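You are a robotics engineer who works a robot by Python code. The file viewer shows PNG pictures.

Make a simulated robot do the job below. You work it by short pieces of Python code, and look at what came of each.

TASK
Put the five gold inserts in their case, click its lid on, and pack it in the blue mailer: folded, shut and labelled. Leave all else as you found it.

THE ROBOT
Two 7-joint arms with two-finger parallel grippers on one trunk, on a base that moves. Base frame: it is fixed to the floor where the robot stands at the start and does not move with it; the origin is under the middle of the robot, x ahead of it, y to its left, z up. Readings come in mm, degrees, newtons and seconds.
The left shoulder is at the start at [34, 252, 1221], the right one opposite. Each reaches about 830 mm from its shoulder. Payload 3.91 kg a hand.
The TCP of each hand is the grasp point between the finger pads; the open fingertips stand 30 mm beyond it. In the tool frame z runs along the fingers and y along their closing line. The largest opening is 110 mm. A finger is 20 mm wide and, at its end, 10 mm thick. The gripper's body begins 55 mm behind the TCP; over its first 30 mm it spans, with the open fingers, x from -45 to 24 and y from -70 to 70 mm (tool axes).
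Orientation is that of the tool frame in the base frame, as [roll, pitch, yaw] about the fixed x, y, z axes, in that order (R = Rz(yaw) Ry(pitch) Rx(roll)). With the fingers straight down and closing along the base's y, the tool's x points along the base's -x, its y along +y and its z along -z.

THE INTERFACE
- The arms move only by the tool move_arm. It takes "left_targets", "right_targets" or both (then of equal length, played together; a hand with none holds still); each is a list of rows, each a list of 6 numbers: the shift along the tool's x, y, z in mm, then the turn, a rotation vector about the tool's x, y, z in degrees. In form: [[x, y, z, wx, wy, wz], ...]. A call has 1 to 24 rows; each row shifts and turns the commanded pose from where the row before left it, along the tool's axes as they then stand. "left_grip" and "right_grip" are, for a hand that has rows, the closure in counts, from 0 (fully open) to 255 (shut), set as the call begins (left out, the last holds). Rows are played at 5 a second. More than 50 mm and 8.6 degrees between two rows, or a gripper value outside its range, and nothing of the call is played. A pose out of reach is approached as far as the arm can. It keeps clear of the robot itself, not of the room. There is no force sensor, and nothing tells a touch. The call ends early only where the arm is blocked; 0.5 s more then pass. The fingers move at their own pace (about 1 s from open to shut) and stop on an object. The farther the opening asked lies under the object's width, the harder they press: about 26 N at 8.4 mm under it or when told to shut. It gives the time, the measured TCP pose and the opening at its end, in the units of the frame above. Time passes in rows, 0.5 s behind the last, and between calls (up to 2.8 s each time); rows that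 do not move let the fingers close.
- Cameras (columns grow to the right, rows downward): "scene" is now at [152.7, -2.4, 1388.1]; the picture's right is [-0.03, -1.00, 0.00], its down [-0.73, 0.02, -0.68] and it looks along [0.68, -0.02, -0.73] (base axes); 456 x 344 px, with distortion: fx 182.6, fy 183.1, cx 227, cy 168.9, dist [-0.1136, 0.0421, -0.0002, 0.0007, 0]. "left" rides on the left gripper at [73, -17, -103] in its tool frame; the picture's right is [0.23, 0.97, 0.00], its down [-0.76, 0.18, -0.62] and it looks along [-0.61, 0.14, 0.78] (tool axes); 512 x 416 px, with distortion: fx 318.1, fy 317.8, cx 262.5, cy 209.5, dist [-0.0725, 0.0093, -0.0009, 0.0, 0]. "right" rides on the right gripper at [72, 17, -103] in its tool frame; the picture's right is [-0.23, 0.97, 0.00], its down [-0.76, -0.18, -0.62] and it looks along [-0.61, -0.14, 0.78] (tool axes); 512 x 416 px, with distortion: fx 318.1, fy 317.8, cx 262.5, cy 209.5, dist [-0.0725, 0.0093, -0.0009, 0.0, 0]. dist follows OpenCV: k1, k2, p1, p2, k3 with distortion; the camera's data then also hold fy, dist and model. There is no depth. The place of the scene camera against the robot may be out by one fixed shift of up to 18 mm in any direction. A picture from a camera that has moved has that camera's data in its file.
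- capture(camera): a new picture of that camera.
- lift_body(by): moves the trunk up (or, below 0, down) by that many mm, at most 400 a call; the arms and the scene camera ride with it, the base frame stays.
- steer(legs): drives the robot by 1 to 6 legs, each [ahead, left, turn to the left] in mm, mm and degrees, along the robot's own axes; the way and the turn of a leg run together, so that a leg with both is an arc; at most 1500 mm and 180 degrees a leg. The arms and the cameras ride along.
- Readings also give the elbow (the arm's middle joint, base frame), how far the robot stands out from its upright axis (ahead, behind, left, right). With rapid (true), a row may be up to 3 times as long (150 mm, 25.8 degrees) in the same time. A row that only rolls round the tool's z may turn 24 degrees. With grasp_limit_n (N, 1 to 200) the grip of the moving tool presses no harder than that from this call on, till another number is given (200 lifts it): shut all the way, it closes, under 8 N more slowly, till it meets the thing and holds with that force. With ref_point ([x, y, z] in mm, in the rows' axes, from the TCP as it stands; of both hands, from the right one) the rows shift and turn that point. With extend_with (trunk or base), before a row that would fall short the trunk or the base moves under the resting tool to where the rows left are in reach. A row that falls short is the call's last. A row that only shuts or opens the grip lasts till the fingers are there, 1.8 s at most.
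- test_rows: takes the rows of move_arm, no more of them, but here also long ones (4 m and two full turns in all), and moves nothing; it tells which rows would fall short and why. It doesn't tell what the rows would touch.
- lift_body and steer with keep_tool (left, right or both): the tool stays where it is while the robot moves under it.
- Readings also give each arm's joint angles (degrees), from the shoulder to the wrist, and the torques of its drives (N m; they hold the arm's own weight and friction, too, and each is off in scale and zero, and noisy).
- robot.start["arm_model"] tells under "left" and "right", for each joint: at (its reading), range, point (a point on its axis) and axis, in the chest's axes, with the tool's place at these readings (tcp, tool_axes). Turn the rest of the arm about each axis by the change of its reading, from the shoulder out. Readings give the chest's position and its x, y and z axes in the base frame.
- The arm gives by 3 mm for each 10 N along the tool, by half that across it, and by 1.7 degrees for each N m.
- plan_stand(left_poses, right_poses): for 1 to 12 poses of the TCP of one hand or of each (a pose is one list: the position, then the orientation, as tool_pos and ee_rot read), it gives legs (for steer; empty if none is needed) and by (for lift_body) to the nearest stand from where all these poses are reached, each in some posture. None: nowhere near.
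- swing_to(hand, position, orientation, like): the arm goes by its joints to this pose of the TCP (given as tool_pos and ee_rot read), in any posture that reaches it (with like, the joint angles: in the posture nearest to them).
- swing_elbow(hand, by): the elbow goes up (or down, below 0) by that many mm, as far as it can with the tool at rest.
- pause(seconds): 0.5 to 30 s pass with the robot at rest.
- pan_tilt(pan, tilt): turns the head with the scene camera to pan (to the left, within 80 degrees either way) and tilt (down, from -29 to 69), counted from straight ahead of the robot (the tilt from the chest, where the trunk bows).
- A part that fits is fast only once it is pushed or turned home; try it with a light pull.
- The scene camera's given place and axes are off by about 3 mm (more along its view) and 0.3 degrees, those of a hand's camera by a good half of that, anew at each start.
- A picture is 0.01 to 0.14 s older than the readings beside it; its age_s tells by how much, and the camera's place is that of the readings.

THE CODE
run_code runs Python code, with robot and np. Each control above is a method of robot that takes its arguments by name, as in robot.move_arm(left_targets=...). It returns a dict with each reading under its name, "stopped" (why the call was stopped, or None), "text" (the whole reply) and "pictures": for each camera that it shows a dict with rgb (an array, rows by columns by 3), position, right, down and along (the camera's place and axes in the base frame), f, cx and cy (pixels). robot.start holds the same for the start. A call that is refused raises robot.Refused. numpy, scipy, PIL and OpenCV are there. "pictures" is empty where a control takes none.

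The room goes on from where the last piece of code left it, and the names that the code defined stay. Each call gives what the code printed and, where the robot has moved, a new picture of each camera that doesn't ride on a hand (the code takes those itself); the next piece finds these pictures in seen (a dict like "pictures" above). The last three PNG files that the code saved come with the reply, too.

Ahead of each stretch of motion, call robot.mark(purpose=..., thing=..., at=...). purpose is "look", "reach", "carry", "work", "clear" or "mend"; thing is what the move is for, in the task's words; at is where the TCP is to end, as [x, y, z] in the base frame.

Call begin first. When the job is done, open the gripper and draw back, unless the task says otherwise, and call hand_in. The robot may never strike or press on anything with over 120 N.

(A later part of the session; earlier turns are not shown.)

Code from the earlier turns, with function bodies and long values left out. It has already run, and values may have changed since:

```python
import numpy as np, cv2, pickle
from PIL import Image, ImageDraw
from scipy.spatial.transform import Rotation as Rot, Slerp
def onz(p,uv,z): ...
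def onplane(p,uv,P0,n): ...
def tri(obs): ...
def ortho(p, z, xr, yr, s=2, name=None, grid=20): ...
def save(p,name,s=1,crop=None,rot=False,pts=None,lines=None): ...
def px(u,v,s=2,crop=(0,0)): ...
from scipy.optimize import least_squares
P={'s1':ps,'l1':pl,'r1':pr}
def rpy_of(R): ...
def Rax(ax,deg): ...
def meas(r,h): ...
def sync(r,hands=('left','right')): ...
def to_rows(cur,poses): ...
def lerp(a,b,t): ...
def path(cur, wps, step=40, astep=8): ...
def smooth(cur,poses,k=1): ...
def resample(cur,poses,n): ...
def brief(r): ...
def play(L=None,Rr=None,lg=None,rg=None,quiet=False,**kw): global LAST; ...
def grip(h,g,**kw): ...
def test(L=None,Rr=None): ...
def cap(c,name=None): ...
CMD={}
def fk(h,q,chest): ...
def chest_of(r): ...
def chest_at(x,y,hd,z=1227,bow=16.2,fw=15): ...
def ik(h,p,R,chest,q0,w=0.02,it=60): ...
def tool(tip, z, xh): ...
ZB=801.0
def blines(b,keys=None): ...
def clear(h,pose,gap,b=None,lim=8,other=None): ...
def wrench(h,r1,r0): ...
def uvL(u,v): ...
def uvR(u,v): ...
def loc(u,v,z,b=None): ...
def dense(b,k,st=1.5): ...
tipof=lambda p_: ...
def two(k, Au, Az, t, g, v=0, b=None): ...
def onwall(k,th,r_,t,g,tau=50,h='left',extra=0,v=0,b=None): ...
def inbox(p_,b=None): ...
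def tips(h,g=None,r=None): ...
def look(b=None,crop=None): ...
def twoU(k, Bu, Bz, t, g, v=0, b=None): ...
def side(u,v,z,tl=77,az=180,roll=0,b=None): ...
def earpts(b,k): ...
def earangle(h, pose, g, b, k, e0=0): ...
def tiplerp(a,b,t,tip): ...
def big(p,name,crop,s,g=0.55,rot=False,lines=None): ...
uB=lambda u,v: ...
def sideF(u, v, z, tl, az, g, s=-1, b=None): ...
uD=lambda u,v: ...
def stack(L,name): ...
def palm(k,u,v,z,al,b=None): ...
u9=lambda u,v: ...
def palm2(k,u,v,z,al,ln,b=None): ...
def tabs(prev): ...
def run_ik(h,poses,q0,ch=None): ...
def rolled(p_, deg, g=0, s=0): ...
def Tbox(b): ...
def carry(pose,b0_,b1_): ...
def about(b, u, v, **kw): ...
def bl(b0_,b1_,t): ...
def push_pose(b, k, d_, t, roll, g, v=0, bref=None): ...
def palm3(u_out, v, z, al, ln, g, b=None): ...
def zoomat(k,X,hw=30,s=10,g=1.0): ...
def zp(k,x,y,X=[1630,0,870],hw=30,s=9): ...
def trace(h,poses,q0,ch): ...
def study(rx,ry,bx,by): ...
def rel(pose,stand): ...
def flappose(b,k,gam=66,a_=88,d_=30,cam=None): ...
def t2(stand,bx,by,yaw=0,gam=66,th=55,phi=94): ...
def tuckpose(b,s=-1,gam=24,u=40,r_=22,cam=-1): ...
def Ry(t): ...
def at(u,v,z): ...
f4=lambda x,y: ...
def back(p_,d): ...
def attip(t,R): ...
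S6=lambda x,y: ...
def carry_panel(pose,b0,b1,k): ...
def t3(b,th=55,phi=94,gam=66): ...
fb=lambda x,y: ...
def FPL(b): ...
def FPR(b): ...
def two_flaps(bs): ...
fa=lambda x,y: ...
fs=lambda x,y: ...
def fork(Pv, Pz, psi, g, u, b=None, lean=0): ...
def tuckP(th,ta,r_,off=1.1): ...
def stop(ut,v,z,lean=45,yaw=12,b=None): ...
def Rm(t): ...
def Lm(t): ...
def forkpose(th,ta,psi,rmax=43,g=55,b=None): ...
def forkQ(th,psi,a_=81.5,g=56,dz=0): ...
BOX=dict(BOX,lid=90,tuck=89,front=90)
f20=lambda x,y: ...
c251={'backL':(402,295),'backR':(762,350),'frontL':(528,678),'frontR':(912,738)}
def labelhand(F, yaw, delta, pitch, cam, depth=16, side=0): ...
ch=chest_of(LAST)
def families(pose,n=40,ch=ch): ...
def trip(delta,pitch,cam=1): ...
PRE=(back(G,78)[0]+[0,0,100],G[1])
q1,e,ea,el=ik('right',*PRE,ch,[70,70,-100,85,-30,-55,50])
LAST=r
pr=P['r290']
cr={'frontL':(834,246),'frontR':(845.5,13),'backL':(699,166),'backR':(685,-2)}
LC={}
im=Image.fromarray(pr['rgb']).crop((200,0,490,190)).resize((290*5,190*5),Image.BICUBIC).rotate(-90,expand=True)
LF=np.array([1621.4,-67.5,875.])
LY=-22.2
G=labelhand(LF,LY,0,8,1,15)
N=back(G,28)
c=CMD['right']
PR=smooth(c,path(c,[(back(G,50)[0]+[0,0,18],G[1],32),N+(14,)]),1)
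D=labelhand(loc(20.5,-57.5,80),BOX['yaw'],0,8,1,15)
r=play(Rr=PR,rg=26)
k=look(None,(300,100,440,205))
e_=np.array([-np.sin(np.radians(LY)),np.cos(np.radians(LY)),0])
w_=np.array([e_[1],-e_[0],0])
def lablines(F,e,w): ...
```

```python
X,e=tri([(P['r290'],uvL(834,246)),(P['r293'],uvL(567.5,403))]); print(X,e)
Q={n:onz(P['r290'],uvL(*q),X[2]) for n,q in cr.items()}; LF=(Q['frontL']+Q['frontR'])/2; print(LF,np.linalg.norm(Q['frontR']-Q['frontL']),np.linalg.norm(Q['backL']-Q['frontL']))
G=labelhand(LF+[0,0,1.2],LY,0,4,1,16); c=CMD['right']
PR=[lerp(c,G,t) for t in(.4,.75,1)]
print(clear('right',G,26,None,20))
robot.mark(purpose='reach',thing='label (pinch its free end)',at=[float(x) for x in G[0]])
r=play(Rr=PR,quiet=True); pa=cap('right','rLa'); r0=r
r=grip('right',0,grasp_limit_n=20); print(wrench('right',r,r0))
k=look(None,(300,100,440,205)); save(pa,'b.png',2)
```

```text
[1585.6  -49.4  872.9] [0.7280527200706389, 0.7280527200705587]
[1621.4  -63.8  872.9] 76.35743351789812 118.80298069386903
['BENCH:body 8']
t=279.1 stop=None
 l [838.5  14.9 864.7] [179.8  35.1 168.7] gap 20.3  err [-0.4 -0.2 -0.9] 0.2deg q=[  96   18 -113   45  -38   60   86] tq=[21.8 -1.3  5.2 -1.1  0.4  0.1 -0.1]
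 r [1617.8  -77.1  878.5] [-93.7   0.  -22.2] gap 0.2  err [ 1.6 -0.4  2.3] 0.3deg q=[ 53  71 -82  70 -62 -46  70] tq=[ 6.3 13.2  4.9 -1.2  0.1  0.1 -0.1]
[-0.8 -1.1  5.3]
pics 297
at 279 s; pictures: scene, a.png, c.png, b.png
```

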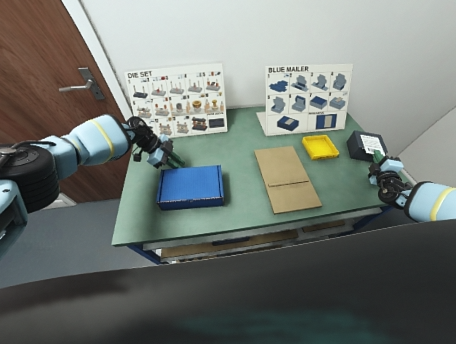

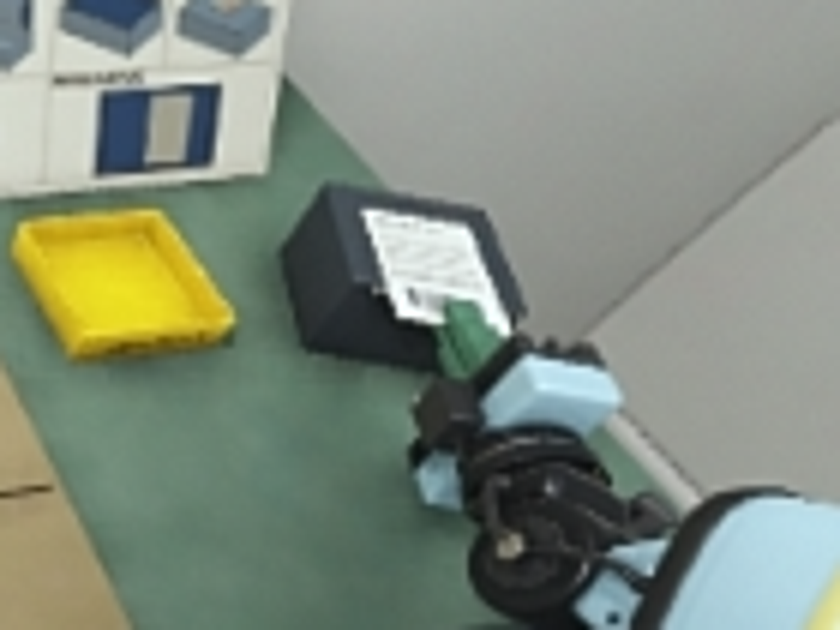

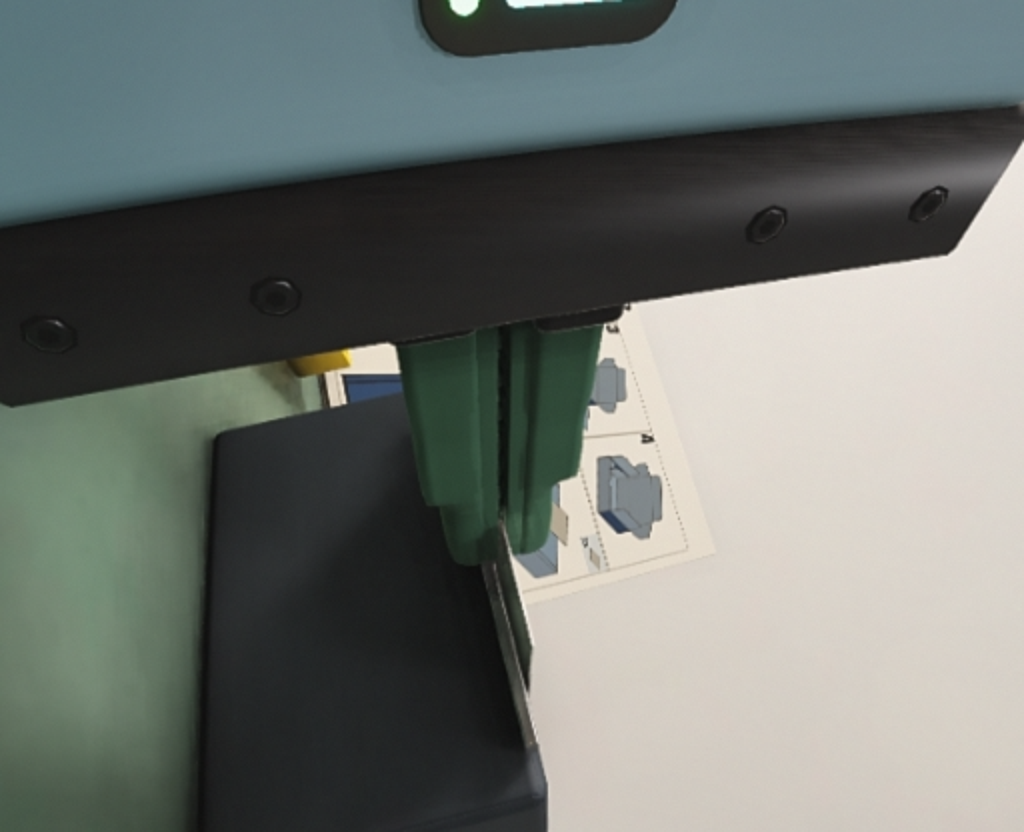

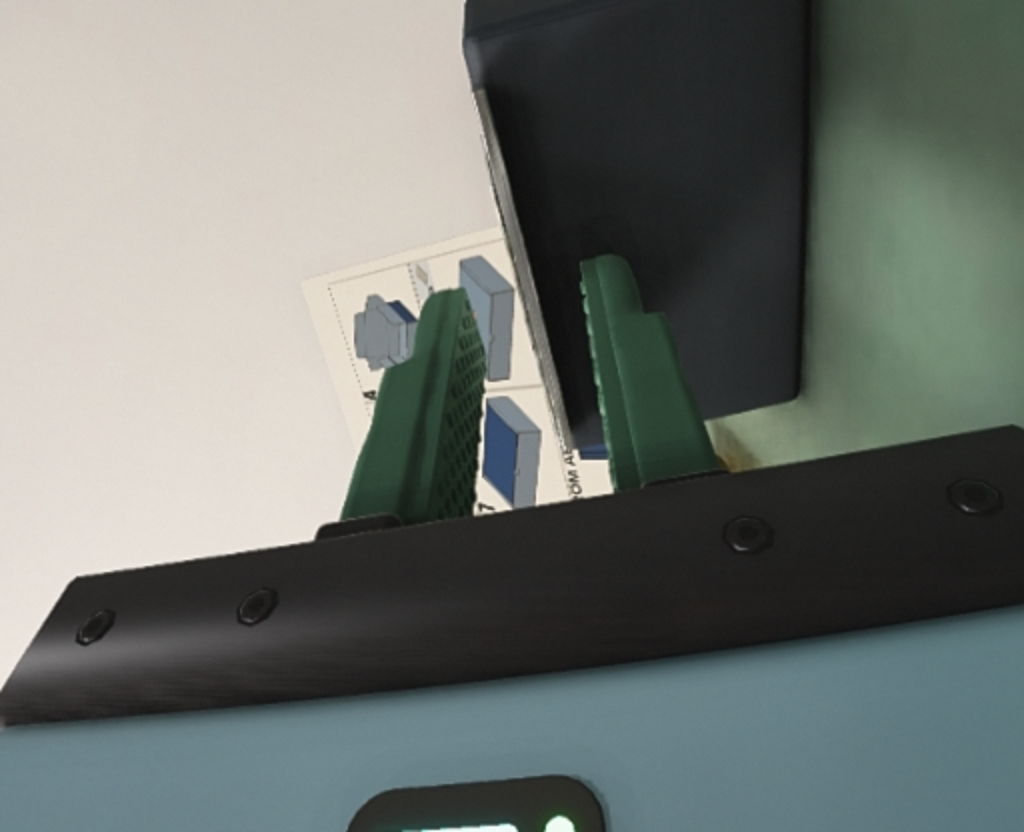

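```python
c=CMD['right']; e_=np.array([-np.sin(np.radians(LY)),np.cos(np.radians(LY)),0])
PR=[(c[0]-e_*a+[0,0,h],c[1]) for a,h in((0.5,4),(2,11),(6,22),(14,36),(26,52))]
robot.mark(purpose='work',thing='label (peel it off the dispenser)',at=[float(x) for x in PR[-1][0]])
r0=LAST; r=play(Rr=PR); print(wrench('right',r,r0))
k=look(None,(300,100,440,205)); save(P['r'+k],'c.png',2); big(P['s'+k],'b.png',(340,115,410,175),15,g=0.8)
```

```text
t=280.6 stop=None
 l [838.8  15.2 865. ] [179.8  35.1 168.7] gap 20.3  err [-0.1  0.1 -0.6] 0.2deg q=[  96   18 -113   45  -38   60   86] tq=[21.7 -1.6  5.4 -1.2  0.4  0.1  0. ]
 r [1605.3  -99.   929.6] [-94.   -0.1 -22.2] gap 0.2  err [-1.   1.8  1.4] 0.1deg q=[ 53  81 -80  86 -55 -47  61] tq=[ 7.9 14.   7.5 -1.3 -0.4 -0.8 -0. ]
[ 0.6 -0.3 -5. ]
pics 300
at 281 s; pictures: scene, a.png, c.png, b.png
```

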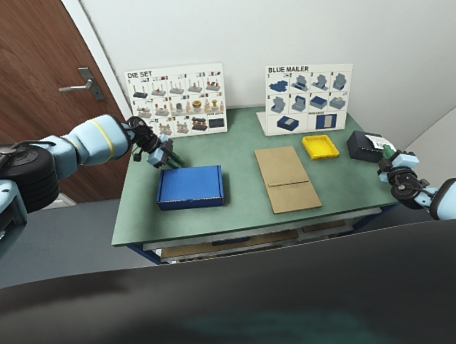

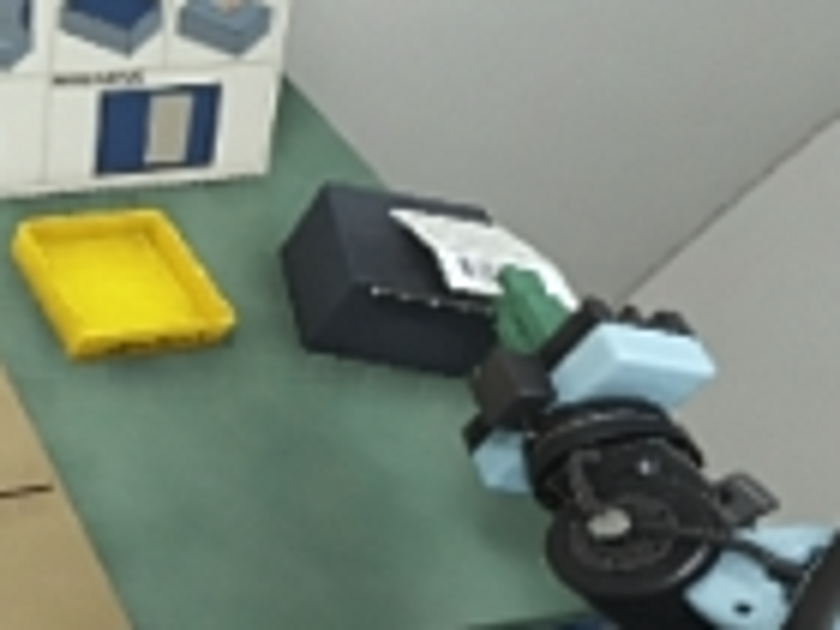

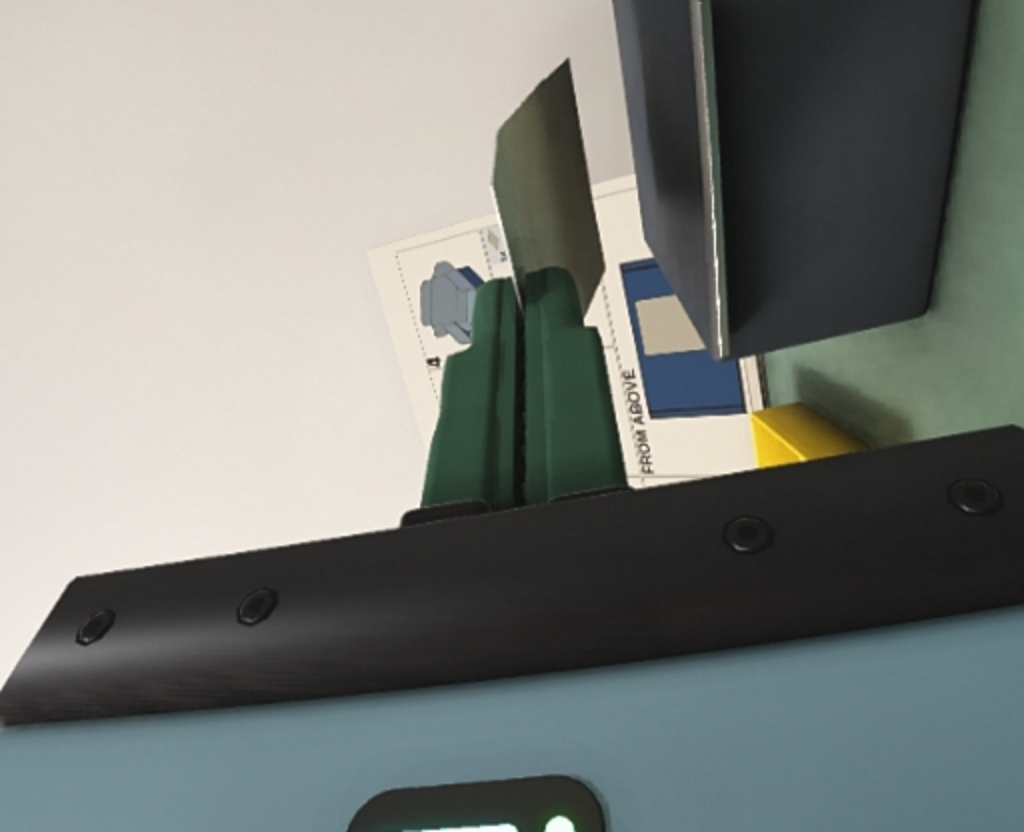

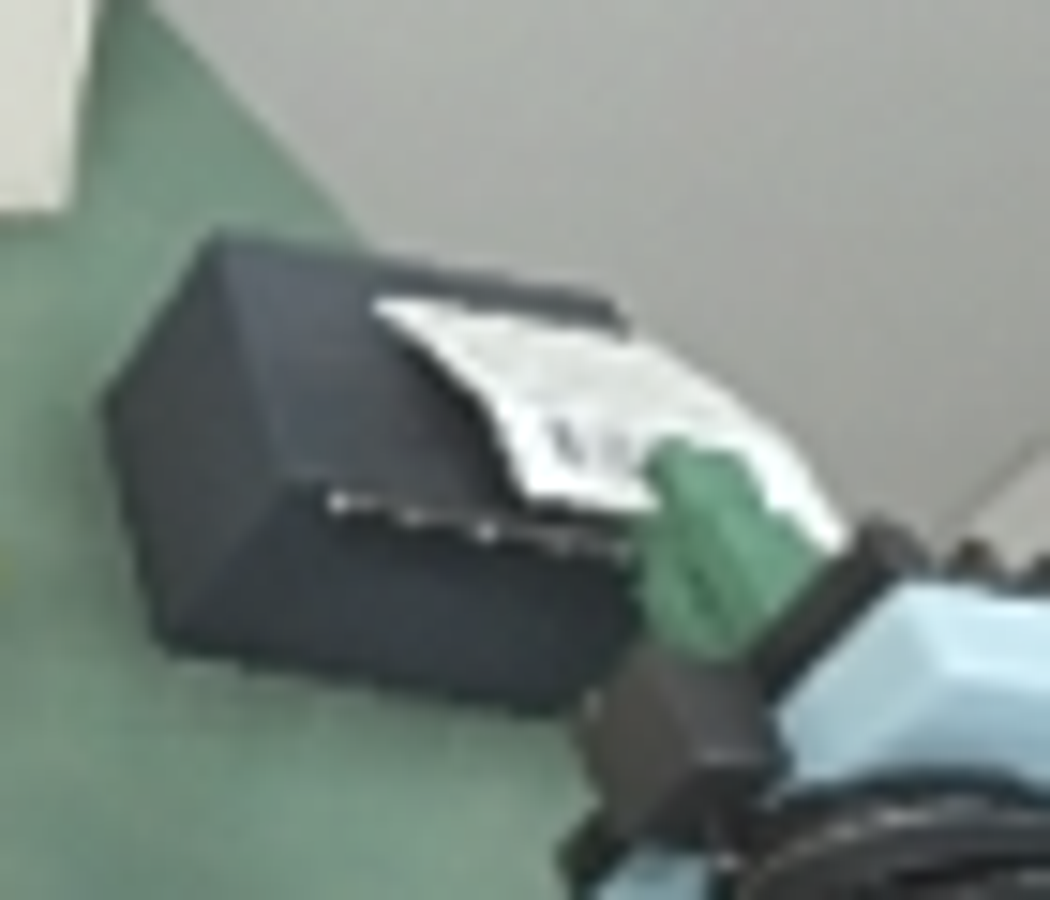

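```python
pr=P['r300']; m=meas(LAST,'right'); f15=lambda x,y:px(x,y,15,(340,115))
intool=lambda X:(np.array(X)-m[0])@m[1]
for nm,q,s in(('farL',(604,270),(372,302)),('farR',(568,59),(645,340)),('frontR',(493,186),(850,547))):
    X,e=tri([(pr,uvL(*q)),(P['s300'],f15(*s))]); print(nm,intool(X),np.round(e,1))
for xo in(-1.5,0,1.5):
    print(xo,[intool(onplane(pr,uvL(*q),m[0]+m[1][:,0]*(s*38.1+xo),m[1][:,0])).round(1) for q,s in(((493,186),1),((498,131),1),((530,93),1),((568,59),1),((604,270),-1))])
big(pr,'a.png',(230,15,320,175),7,g=0.7)
ortho(P['r287'],ZB+64,(800,1020),(-170,10),4,'b.png')
for q in((184,596),(507,524),(590,826)): print(inbox(onz(P['r287'],uvR(*q),ZB+64)))
print(inbox(onz(P['r287'],uvR(181,826),ZB+63.5)),inbox(onz(P['r287'],uvR(192,616),ZB+64)),inbox(onz(P['r287'],uvR(503,548),ZB+64)))
```

```text
farL [-35.6  20.4 122.2] [2.6 2.6]
farR [ 39.   20.2 125.5] [3.6 3.6]
frontR [38.8  0.  14.3] [3.6 3.6]
-1.5 [array([36.6,  2.9, 14.5]), array([36.6,  2.4, 54.7]), array([36.6, 10.4, 88.9]), array([ 36.6,  23.3, 127.9]), array([-39.6,  22.7, 127.4])]
0 [array([38.1,  3.5,  9.6]), array([38.1,  3.1, 48.1]), array([38.1, 10.7, 80.9]), array([ 38.1,  23. , 118.2]), array([-38.1,  22.7, 124.3])]
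1.5 [array([39.6,  4.1,  4.7]), array([39.6,  3.7, 41.6]), array([39.6, 11. , 72.9]), array([ 39.6,  22.8, 108.6]), array([-36.6,  22.6, 121.3])]
[102.9  69.3  64. ]
[105.9 -65.6  64. ]
[ -9. -66.  64.]
[19.8 66.5 63.5] [93.6 65.6 64. ] [ 95.4 -61.3  64. ]
at 281 s; pictures: a.png, b.png
```

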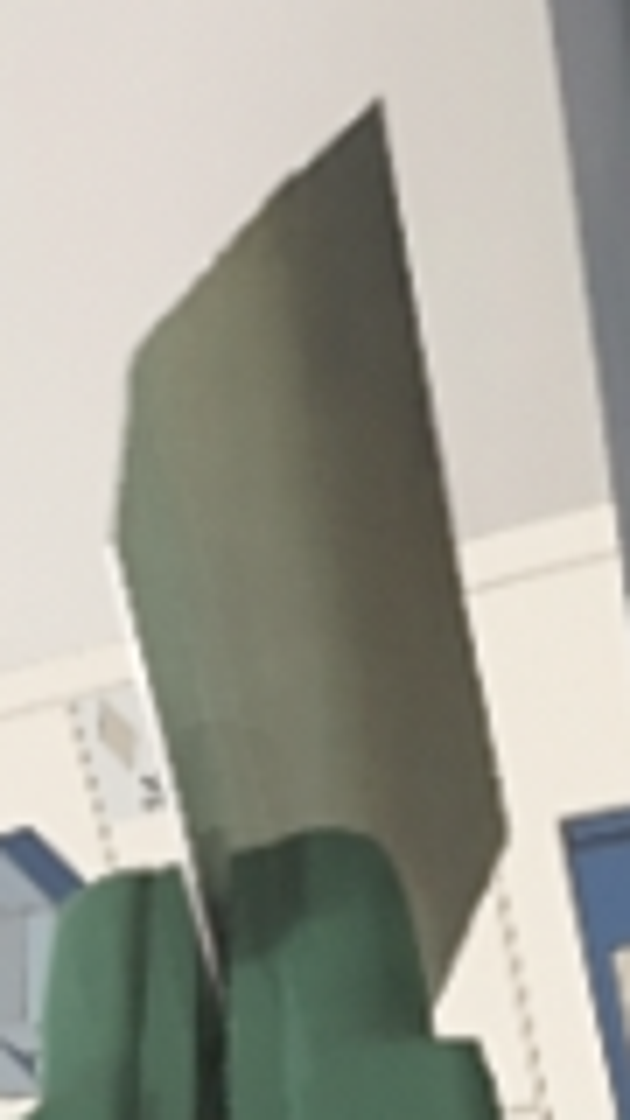

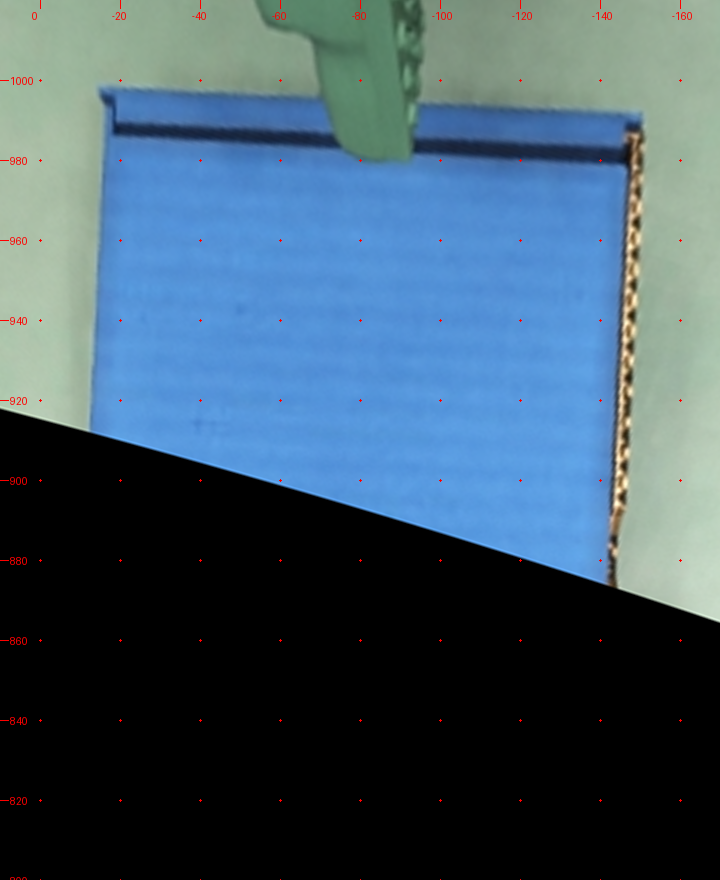

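```python
BOX=dict(BOX,x=886.5,y=-77.8,yaw=-2.65)
LU=21.0; LV=1.5
def layhand(h,pitch,fwd=0,du=0,b=None):
    # h = height of the pinch above the lid's top; fwd = shift toward the far end from the flat position
    b=b or BOX; return labelhand(loc(LU+1.4+du,LV-58.7+fwd,64.1+h,b),b['yaw'],0,pitch,1,15.7)
HOV=layhand(48,7,7); c=CMD['right']
wp=[(np.array([1500,-125,950.]),lerp(c,HOV,.15)[1]),(np.array([1050,-140,945.]),lerp(c,HOV,.85)[1]),HOV+(30,)]
PR=smooth(c,path(c,wp,48),2)
def presser(u,v,z,lean=22,b=None):
    # point = lowest edge of the fingertips, midway between the two fingers
    b=b or BOX; Rb=Rax([0,0,1],b['yaw']); s,c_=np.sin(np.radians(lean)),np.cos(np.radians(lean))
    return tool(loc(u+10*c_,v,z+10*s,b),Rb@[s,0,-c_],Rb@[-c_,0,-s])
cl=CMD['left']; LH=presser(-35,32,122)
pl=smooth(cl,path(cl,[(cl[0]+[-6,6,45],cl[1],25),LH],22),1); PL=[cl]*(len(PR)-len(pl)-3)+pl+[LH]*3
q=np.array(LAST['right_joint angles'])
for i,(a_,b_) in enumerate(zip(PL,PR)):
    q,e,ea,el=ik('right',*b_,ch,q,it=25); print(i,b_[0].round(),q.round().astype(int),el.round(),clear('right',b_,1,BOX,15,other=('left',a_,20)),clear('left',a_,20,BOX,8))
test(L=PL,Rr=PR); test(L=[LH,presser(LU,22,62)],Rr=[HOV,layhand(14.5,7,1.5)]);
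```

```text
0 [1571. -109.  935.] [ 49  82 -77  94 -52 -51  55] [1534. -506. 1163.] [] ['back:fing- -3', 'lid:fing- -2']
1 [1535. -117.  942.] [ 46  83 -74 102 -49 -54  50] [1535. -511. 1166.] [] ['back:fing- -3', 'lid:fing- -2']
2 [1496. -123.  947.] [ 43  83 -72 108 -47 -58  44] [1535. -512. 1164.] [] ['back:fing- -3', 'lid:fing- -2']
3 [1454. -126.  949.] [ 41  81 -69 114 -46 -61  38] [1532. -509. 1154.] [] ['back:fing- -3', 'lid:fing- -2']
4 [1410. -128.  949.] [ 39  78 -67 118 -44 -65  31] [1527. -502. 1135.] [] ['back:fing- -3', 'lid:fing- -2']
5 [1365. -130.  948.] [ 37  73 -65 122 -44 -68  24] [1518. -495. 1110.] [] ['back:fing- -3', 'lid:fing- -2']
6 [1320. -131.  948.] [ 35  67 -63 124 -44 -70  17] [1504. -487. 1079.] [] ['back:fing- -3', 'lid:fing- -2']
7 [1275. -132.  948.] [ 33  60 -60 126 -45 -72   9] [1484. -481. 1045.] [] ['back:fing- -3', 'lid:fing- -2']
8 [1230. -134.  947.] [ 31  52 -58 126 -47 -73   2] [1455. -477. 1008.] [] ['back:fing- -3', 'lid:fing- -2']
9 [1185. -136.  946.] [ 29  44 -56 126 -49 -73  -6] [1420. -477.  972.] [] ['back:tip- 4', 'lid:tip- 4']
10 [1140. -137.  946.] [ 27  35 -55 124 -52 -72 -12] [1378. -480.  941.] [] []
11 [1096. -138.  945.] [ 25  26 -54 122 -55 -71 -18] [1334. -484.  918.] [] []
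12 [1056. -140.  943.] [ 24  19 -54 119 -58 -69 -21] [1293. -488.  903.] [] []
13 [1022. -141.  939.] [ 24  13 -55 115 -61 -68 -22] [1260. -491.  895.] [] []
14 [ 992. -141.  934.] [ 24   9 -56 111 -63 -67 -22] [1233. -490.  892.] [] []
15 [ 964. -142.  928.] [ 24   5 -58 107 -65 -67 -21] [1211. -486.  892.] [] []
16 [ 935. -142.  922.] [ 26   2 -60 102 -67 -68 -19] [1190. -478.  894.] [] []
17 [ 906. -143.  917.] [ 28  -2 -63  97 -67 -70 -17] [1171. -468.  898.] [] []
every row is in reach
every row is in reach
at 281 s; pictures: scene
```

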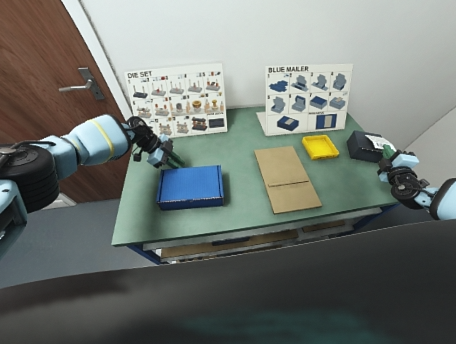

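```python
def cabd(el): return np.linalg.norm([max(0,1350-el[0]),max(0,el[1]+368),max(0,el[2]-870)])
q=np.array([57,98,-81,108,-40,-41,49.])
for p_ in path(PRE,[(back(labelhand(LF,LY,0,8,1,15),50)[0]+[0,0,18],N[1]),N],30): q,e,ea,el=ik('right',*p_,ch,q,it=25)
print('mine',q.round(),el.round(),'robot [52 77 -84 81 -56 -46 64] 1527 -486 1138')
for zz in(1000,1030):
    wp=[(np.array([1480,-110,zz-15.]),lerp(c,HOV,.15)[1]),(np.array([1120,-105,zz+0.]),lerp(c,HOV,.8)[1]),HOV+(35,)]
    PRh=smooth(c,path(c,wp,48),2); q=np.array(LAST['right_joint angles']); out=[]
    for p_ in PRh: q,e,ea,el=ik('right',*p_,ch,q,it=25); out.append((round(cabd(el)),el.round().tolist()))
    print(zz,len(PRh),min(out),q.round())
H2=(HOV[0]+[25,0,35],HOV[1]); q0=np.array(LAST['right_joint angles'])
for seed in([30,0,-65,97,-67,-70,-17],[45,0,-82,97,-50,-88,-10],[58,0,-97,97,-35,-100,0]):
    q1,e,ea,el=ik('right',*H2,ch,seed); print('goal',q1.round(),el.round())
    for t in np.linspace(0,1,7):
        p_,R_,pts,ax=fk('right',q0*(1-t)+q1*t,ch); print('   ',p_.round(),R_[:,2].round(2),R_[:,0].round(2),'elbow',pts[3].round(),round(cabd(pts[3])))
```

```text
mine [ 41.  77. -69.  81. -57. -44.  62.] [1525. -498. 1129.] robot [52 77 -84 81 -56 -46 64] 1527 -486 1138
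1000 18 (60, [1329.0, -445.0, 926.0]) [ 28.  -2. -63.  97. -67. -70. -17.]
1030 20 (63, [1329.0, -436.0, 930.0]) [ 28.  -2. -63.  97. -67. -70. -17.]
goal [ 28.   1. -61. 106. -63. -71. -24.] [1189. -466.  897.]
    [1604. -100.  928.] [ 0.4  0.9 -0.1] [ 0.9 -0.4  0. ] elbow [1531. -498. 1156.] 286
    [1464.  -65.  869.] [ 0.2  1.  -0.1] [ 1.  -0.2  0. ] elbow [1504. -462. 1093.] 223
    [1323.  -58.  836.] [ 0.1  1.  -0.1] [ 1.  -0.1  0.1] elbow [1461. -440. 1032.] 162
    [1192.  -70.  833.] [ 0.   1.  -0.1] [ 1.  -0.   0.1] elbow [1405. -431.  978.] 108
    [1080.  -93.  855.] [ 0.   1.  -0.1] [ 1. -0.  0.] elbow [1338. -433.  935.] 66
    [ 992. -119.  897.] [ 0.   1.  -0.1] [ 1. -0.  0.] elbow [1265. -446.  907.] 93
    [ 931. -143.  952.] [ 0.1  1.  -0.1] [ 1.  -0.1  0. ] elbow [1189. -466.  897.] 164
goal [ 31.   3. -64. 106. -61. -74. -23.] [1196. -453.  900.]
    [1604. -100.  928.] [ 0.4  0.9 -0.1] [ 0.9 -0.4  0. ] elbow [1531. -498. 1156.] 286
    [1467.  -65.  871.] [ 0.2  1.  -0.1] [ 1.  -0.2  0. ] elbow [1505. -462. 1095.] 225
    [1329.  -57.  840.] [ 0.1  1.  -0.1] [ 1.  -0.1  0.1] elbow [1463. -438. 1035.] 165
    [1200.  -67.  836.] [ 0.1  1.  -0.1] [ 1.  -0.1  0.1] elbow [1408. -426.  982.] 112
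    [1087.  -89.  857.] [ 0.   1.  -0.1] [ 1. -0.  0.] elbow [1343. -426.  940.] 71
    [ 997. -116.  898.] [ 0.   1.  -0.1] [ 1. -0.  0.] elbow [1271. -436.  912.] 89
    [ 931. -143.  952.] [ 0.1  1.  -0.1] [ 1.  -0.1  0. ] elbow [1196. -453.  900.] 157
goal [ 33.   4. -66. 106. -60. -77. -21.] [1203. -439.  904.]
    [1604. -100.  928.] [ 0.4  0.9 -0.1] [ 0.9 -0.4  0. ] elbow [1531. -498. 1156.] 286
    [1470.  -65.  873.] [ 0.2  1.  -0.1] [ 1.  -0.2  0. ] elbow [1505. -462. 1096.] 226
    [1334.  -55.  843.] [ 0.1  1.  -0.1] [ 1.  -0.1  0.1] elbow [1464. -437. 1038.] 168
    [1206.  -65.  839.] [ 0.1  1.  -0.1] [ 1.  -0.1  0.1] elbow [1411. -423.  987.] 117
    [1093.  -86.  859.] [ 0.1  1.  -0.1] [ 1. -0.  0.] elbow [1347. -419.  945.] 75
    [1001. -114.  899.] [ 0.   1.  -0.1] [ 1. -0.  0.] elbow [1276. -426.  917.] 87
    [ 931. -143.  952.] [ 0.1  1.  -0.1] [ 1.  -0.1  0. ] elbow [1203. -439.  904.] 151
at 281 s; pictures: none, as the robot has not moved
```

```python
def ikfix(p_,R_,q0,j3,ch):
    def f(x):
        q=np.r_[x[:2],j3,x[2:]]; P_,Rq,_,_=fk('right',q,ch); return np.r_[P_-p_,200*Rot.from_matrix(R_@Rq.T).as_rotvec()]
    s=least_squares(f,np.r_[q0[:2],q0[3:]]); q=np.r_[s.x[:2],j3,s.x[2:]]; return q,np.linalg.norm(s.fun),fk('right',q,ch)[2][3]
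for j3 in(-60,-70,-80,-90):
    q=np.array(LAST['right_joint angles']); out=[]
    for p_ in PR: q,e,el=ikfix(*p_,q,j3,ch); out.append((round(cabd(el)),el.round().tolist(),q.round().tolist()))
    print(j3,min(out),'end',q.round(),el.round())
print(LAST['stands out'],LAST['right_elbow'],LAST['robot x, y, heading'])
for sx in(800,760):
    ch2=chest_at(sx,-582,89.6); dx=955.5-sx
    st=(np.array([1575-dx,-125,950.]),c[1]); pp=path(st,[(np.array([1050,-140,945.]),lerp(c,HOV,.85)[1]),HOV],48)
    for j3 in(-50,-80):
        q=np.array(LAST['right_joint angles']); out=[]
        for p_ in pp: q,e,el=ikfix(*p_,q,j3,ch2); out.append((round(cabd(el)),el.round().tolist()))
        print(sx,j3,min(out),'end',q.round(),el.round())
    print('  L',ik('left',*presser(LU,22,62),ch2,LAST['left_joint angles'])[:2])
```

```text
-60 (60, [1309.0, -463.0, 913.0], [29.0, 22.0, -60.0, 119.0, -56.0, -74.0, -17.0]) end [ 25.  -3. -60.  97. -70. -66. -18.] [1163. -483.  895.]
-70 (69, [1329.0, -423.0, 935.0], [38.0, 26.0, -70.0, 119.0, -52.0, -82.0, -11.0]) end [ 35.   1. -70.  97. -62. -77. -14.] [1186. -434.  907.]
-80 (89, [1309.0, -382.0, 949.0], [47.0, 23.0, -80.0, 115.0, -49.0, -89.0, -7.0]) end [ 44.   4. -80.  97. -54. -86.  -8.] [1200. -388.  927.]
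-90 (116, [1313.0, -345.0, 977.0], [56.0, 23.0, -90.0, 115.0, -43.0, -96.0, -1.0]) end [ 54.   5. -90.  97. -46. -94.  -1.] [1205. -345.  955.]
[664.0, 280.0, 404.0, 697.0] [1533.4, -495.1, 1158.7] [955.7, -581.9, 89.6]
800 -50 (131, [1253.0, -503.0, 958.0]) end [ 19.  19. -50. 116. -59. -60. -19.] [1141. -517.  901.]
800 -80 (156, [1258.0, -413.0, 997.0]) end [ 45.  31. -80. 116. -49. -83.  -2.] [1197. -401.  959.]
  L (array([ 94.2,  -1.5, -99.4,  57.7, -82.1,  57.7, 143.3]), np.float64(1.757785650632539e-13))
760 -50 (157, [1249.0, -505.0, 990.0]) end [ 20.  27. -50. 120. -56. -60. -15.] [1145. -513.  917.]
760 -80 (181, [1223.0, -417.0, 998.0]) end [ 45.  38. -80. 120. -49. -81.   1.] [1193. -410.  977.]
  L (array([ 92.2,  -9.5, -96.4,  47.4, -83.7,  59.9, 141.1]), np.float64(2.481819080425819e-13))
at 281 s; pictures: none, as the robot has not moved
```

```python
MID=(np.array([1340,-130,950.]),lerp(c,HOV,.45)[1])
PR=smooth(c,path(c,[(np.array([1520,-122,950.]),lerp(c,HOV,.13)[1]),MID],44),1)
PL=resample(cl,pl,len(PR))
for a_ in PL: print(inbox(tipof(a_)).round(),clear('left',a_,20,BOX,8))
test(L=PL,Rr=PR)
robot.mark(purpose='carry',thing="label to the mailer's lid",at=[float(x) for x in MID[0]])
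r=play(L=PL,Rr=PR); print(r['right_elbow'])
k=look(None,(130,110,400,230))
```

```text
[-37.  90.  57.] ['back:tip- 2', 'lid:tip- 2']
[-39.  90.  72.] ['back:tip- 6', 'lid:tip- 6']
[-39.  86.  85.] []
[-37.  78.  95.] []
[-34.  67. 103.] []
[-31.  55. 110.] []
[-28.  44. 118.] []
[-26.  32. 126.] []
every row is in reach
t=282.6 stop=None
 l [847.6 -41.6 954.4] [179.9  22.  177.5] gap 20.3  err [-3.5  2.5 -0.2] 0.2deg q=[ 119   25 -128   83  -51   46  124] tq=[19.6 -1.8  5.7 -2.3  0.3 -0.  -0.1]
 r [1339.9 -129.1  950.7] [-95.1  -0.2 -13.6] gap 0.2  err [-0.1  0.9  0.7] 0.3deg q=[ 52  72 -82 123 -43 -73  25] tq=[ 8.   9.1  6.8  2.7 -0.8 -0.3 -0. ]
[1514.9, -470.1, 1119.1]
pics 303
at 283 s; pictures: scene, a.png, b.png, c.png
```

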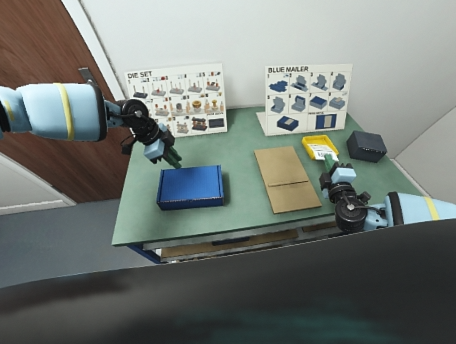

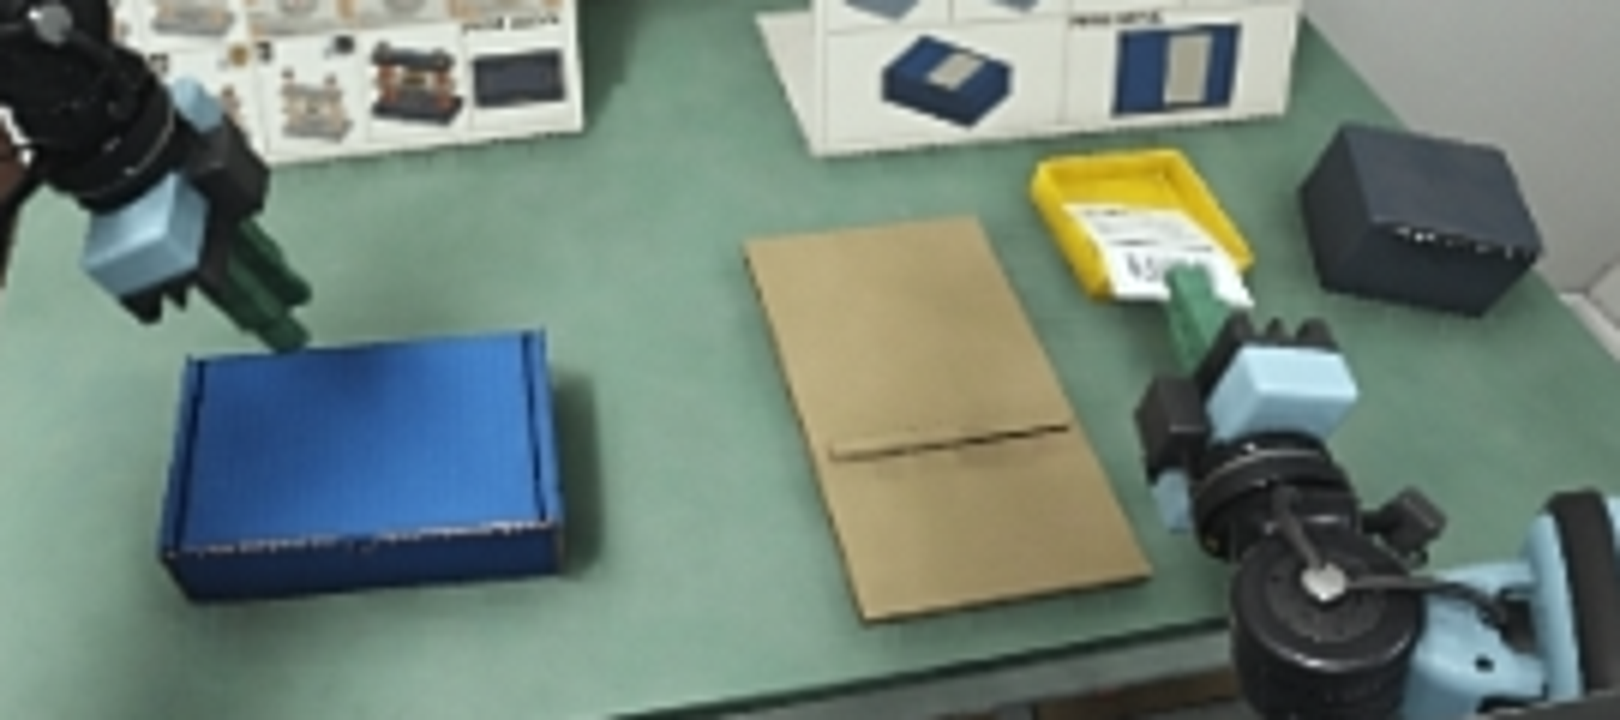

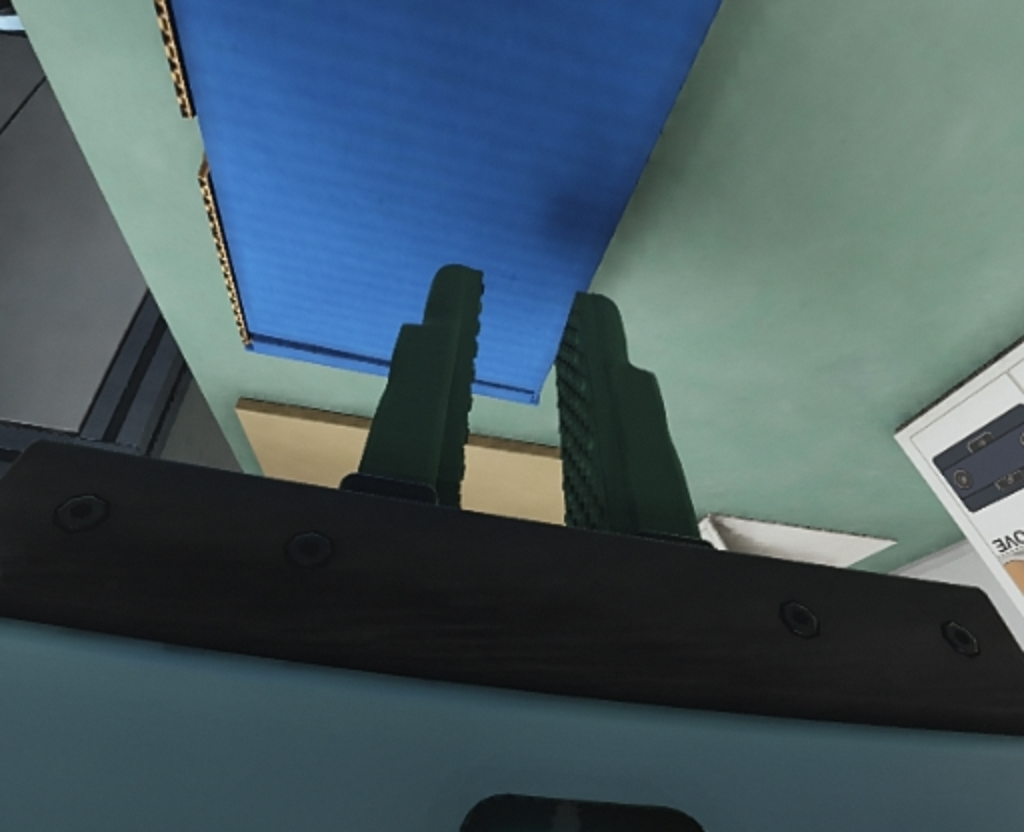

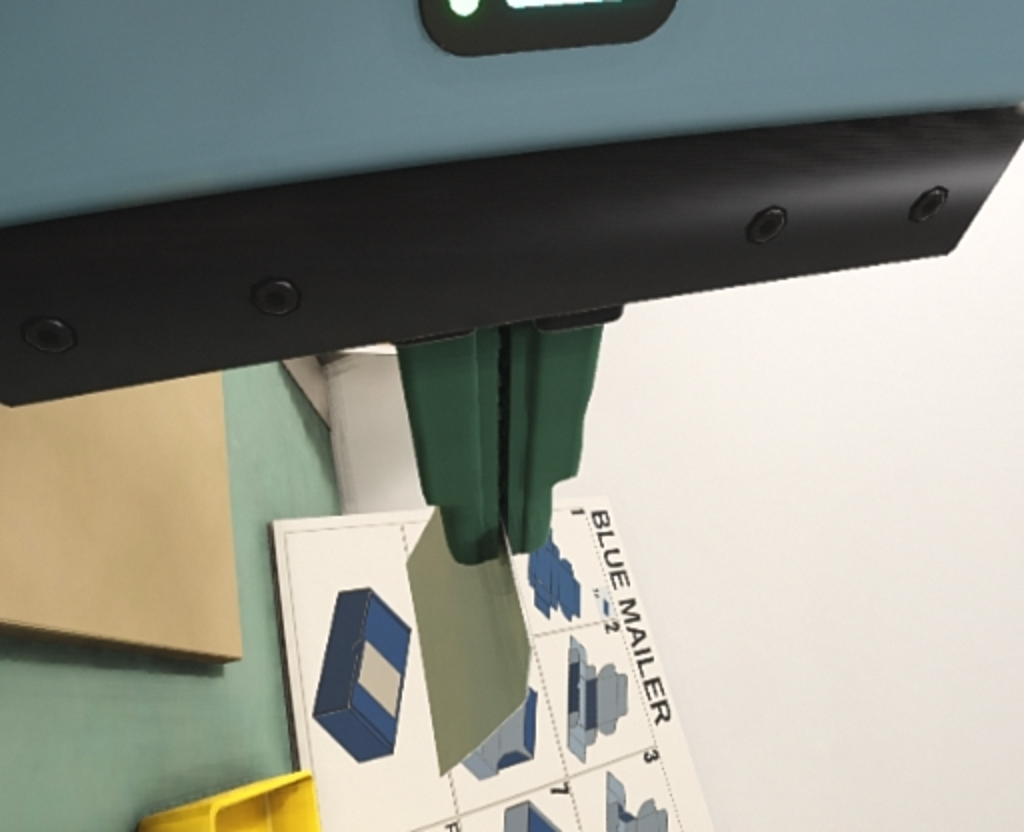

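```python
robot.mark(purpose='carry',thing="label to the mailer's lid",at=[1180,-129,950])
r=robot.steer(legs=[[0,160,0]],keep_tool='left'); LAST=r; sync(r); brief(r); print(r['robot x, y, heading'],r['right_elbow'],r['left_elbow'])
ch=chest_of(r); c=CMD['right']
PR=smooth(c,path(c,[(np.array([1020,-139,945.]),lerp(c,HOV,.75)[1]),HOV+(30,)],45),1)
q=np.array(r['right_joint angles'])
for p_ in PR: q,e,el=ikfix(*p_,q,-75,ch); print(p_[0].round(),q.round(),el.round(),round(cabd(el)),clear('right',p_,1,BOX,15,other=('left',CMD['left'],20)))
test(Rr=PR); test(L=[presser(LU,22,90),presser(LU,22,62),presser(LU,-20,80),presser(LU,-20,62)],Rr=[HOV,layhand(14.5,7,1.5),back(layhand(14.5,7,1.5),30),back(layhand(14.5,7,1.5),50)]);
```

```text
t=286.3 stop=None
 l [856.  -41.9 953.8] [-180.    22.1  177.2] gap 20.3  err [0. 0. 0.] 0.0deg q=[ 115    2 -124   68  -49   46  135] tq=[21.4 -1.1  5.8 -1.8  0.1 -0.2 -0.1]
 r [1184.2 -129.   950.6] [-95.   -0.2 -13.7] gap 0.2  err [0. 0. 0.] 0.0deg q=[ 52  72 -82 123 -43 -72  25] tq=[ 7.6  9.8  6.6  2.9 -0.9 -0.4 -0. ]
[797.7, -576.0, 89.3] [1357.2, -470.4, 1118.5] [559.9, -210.3, 1258.2]
[1143. -132.  949.] [ 45.  67. -75. 125. -44. -73.  18.] [1347. -467. 1087.] 217 []
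[1102. -134.  948.] [ 45.  61. -75. 126. -44. -75.  13.] [1331. -455. 1063.] 194 []
[1061. -136.  946.] [ 44.  56. -75. 127. -45. -77.   8.] [1311. -443. 1039.] 173 []
[1023. -139.  944.] [ 44.  50. -75. 126. -46. -78.   4.] [1289. -434. 1016.] 158 []
[ 991. -140.  938.] [ 43.  45. -75. 125. -47. -79.   1.] [1266. -427.  995.] 151 []
[ 963. -141.  931.] [ 42.  40. -75. 122. -48. -80.  -1.] [1243. -423.  977.] 152 []
[ 934. -142.  924.] [ 41.  35. -75. 120. -50. -80.  -3.] [1218. -421.  961.] 160 []
[ 906. -143.  917.] [ 40.  30. -75. 117. -52. -79.  -5.] [1193. -419.  947.] 175 []
every row is in reach
every row is in reach
at 286 s; pictures: scene
```

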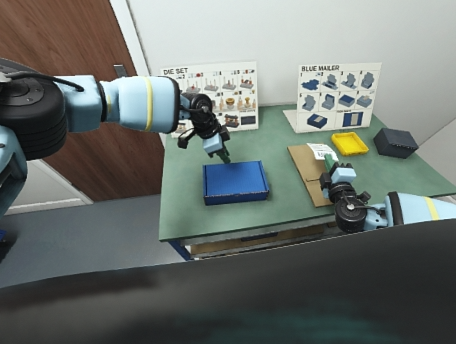

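```python
robot.mark(purpose='carry',thing="label to the mailer's lid",at=[float(x) for x in HOV[0]])
r=play(Rr=PR); print(r['right_elbow'])
CROP=(170,130,310,235)
k=look(None,CROP)
def labrect(b=None,z=64.1): q=[loc(LU+a,LV+v,z,b) for a,v in((-38,-58.7),(38,-58.7),(38,58.7),(-38,58.7))]; return [(q[i],q[(i+1)%4]) for i in range(4)]
LN=blines(BOX,['lid','front','sL','sR'])+labrect()
big(P['s'+k],'a.png',(190,140,290,215),12,g=0.8,lines=LN); save(P['l'+k],'b.png',2,lines=LN); save(P['r'+k],'c.png',2,lines=LN)
```

```text
t=288.4 stop=None
 l [855.6 -41.8 953.8] [-180.    22.1  177.2] gap 20.3  err [-0.4  0.1  0. ] 0.0deg q=[ 115    2 -124   68  -49   46  135] tq=[20.7 -0.3  5.9 -3.   0.2 -0.3 -0.2]
 r [ 908.1 -139.6  915.6] [-96.7   0.1  -2.4] gap 0.2  err [ 2.2  3.4 -1.2] 0.4deg q=[ 52  32 -88 116 -46 -87   3] tq=[ 9.7  1.4  5.7  5.1 -0.9  0.   0. ]
[1202.4, -371.4, 980.8]
pics 306
at 288 s; pictures: scene, a.png, b.png, c.png
```

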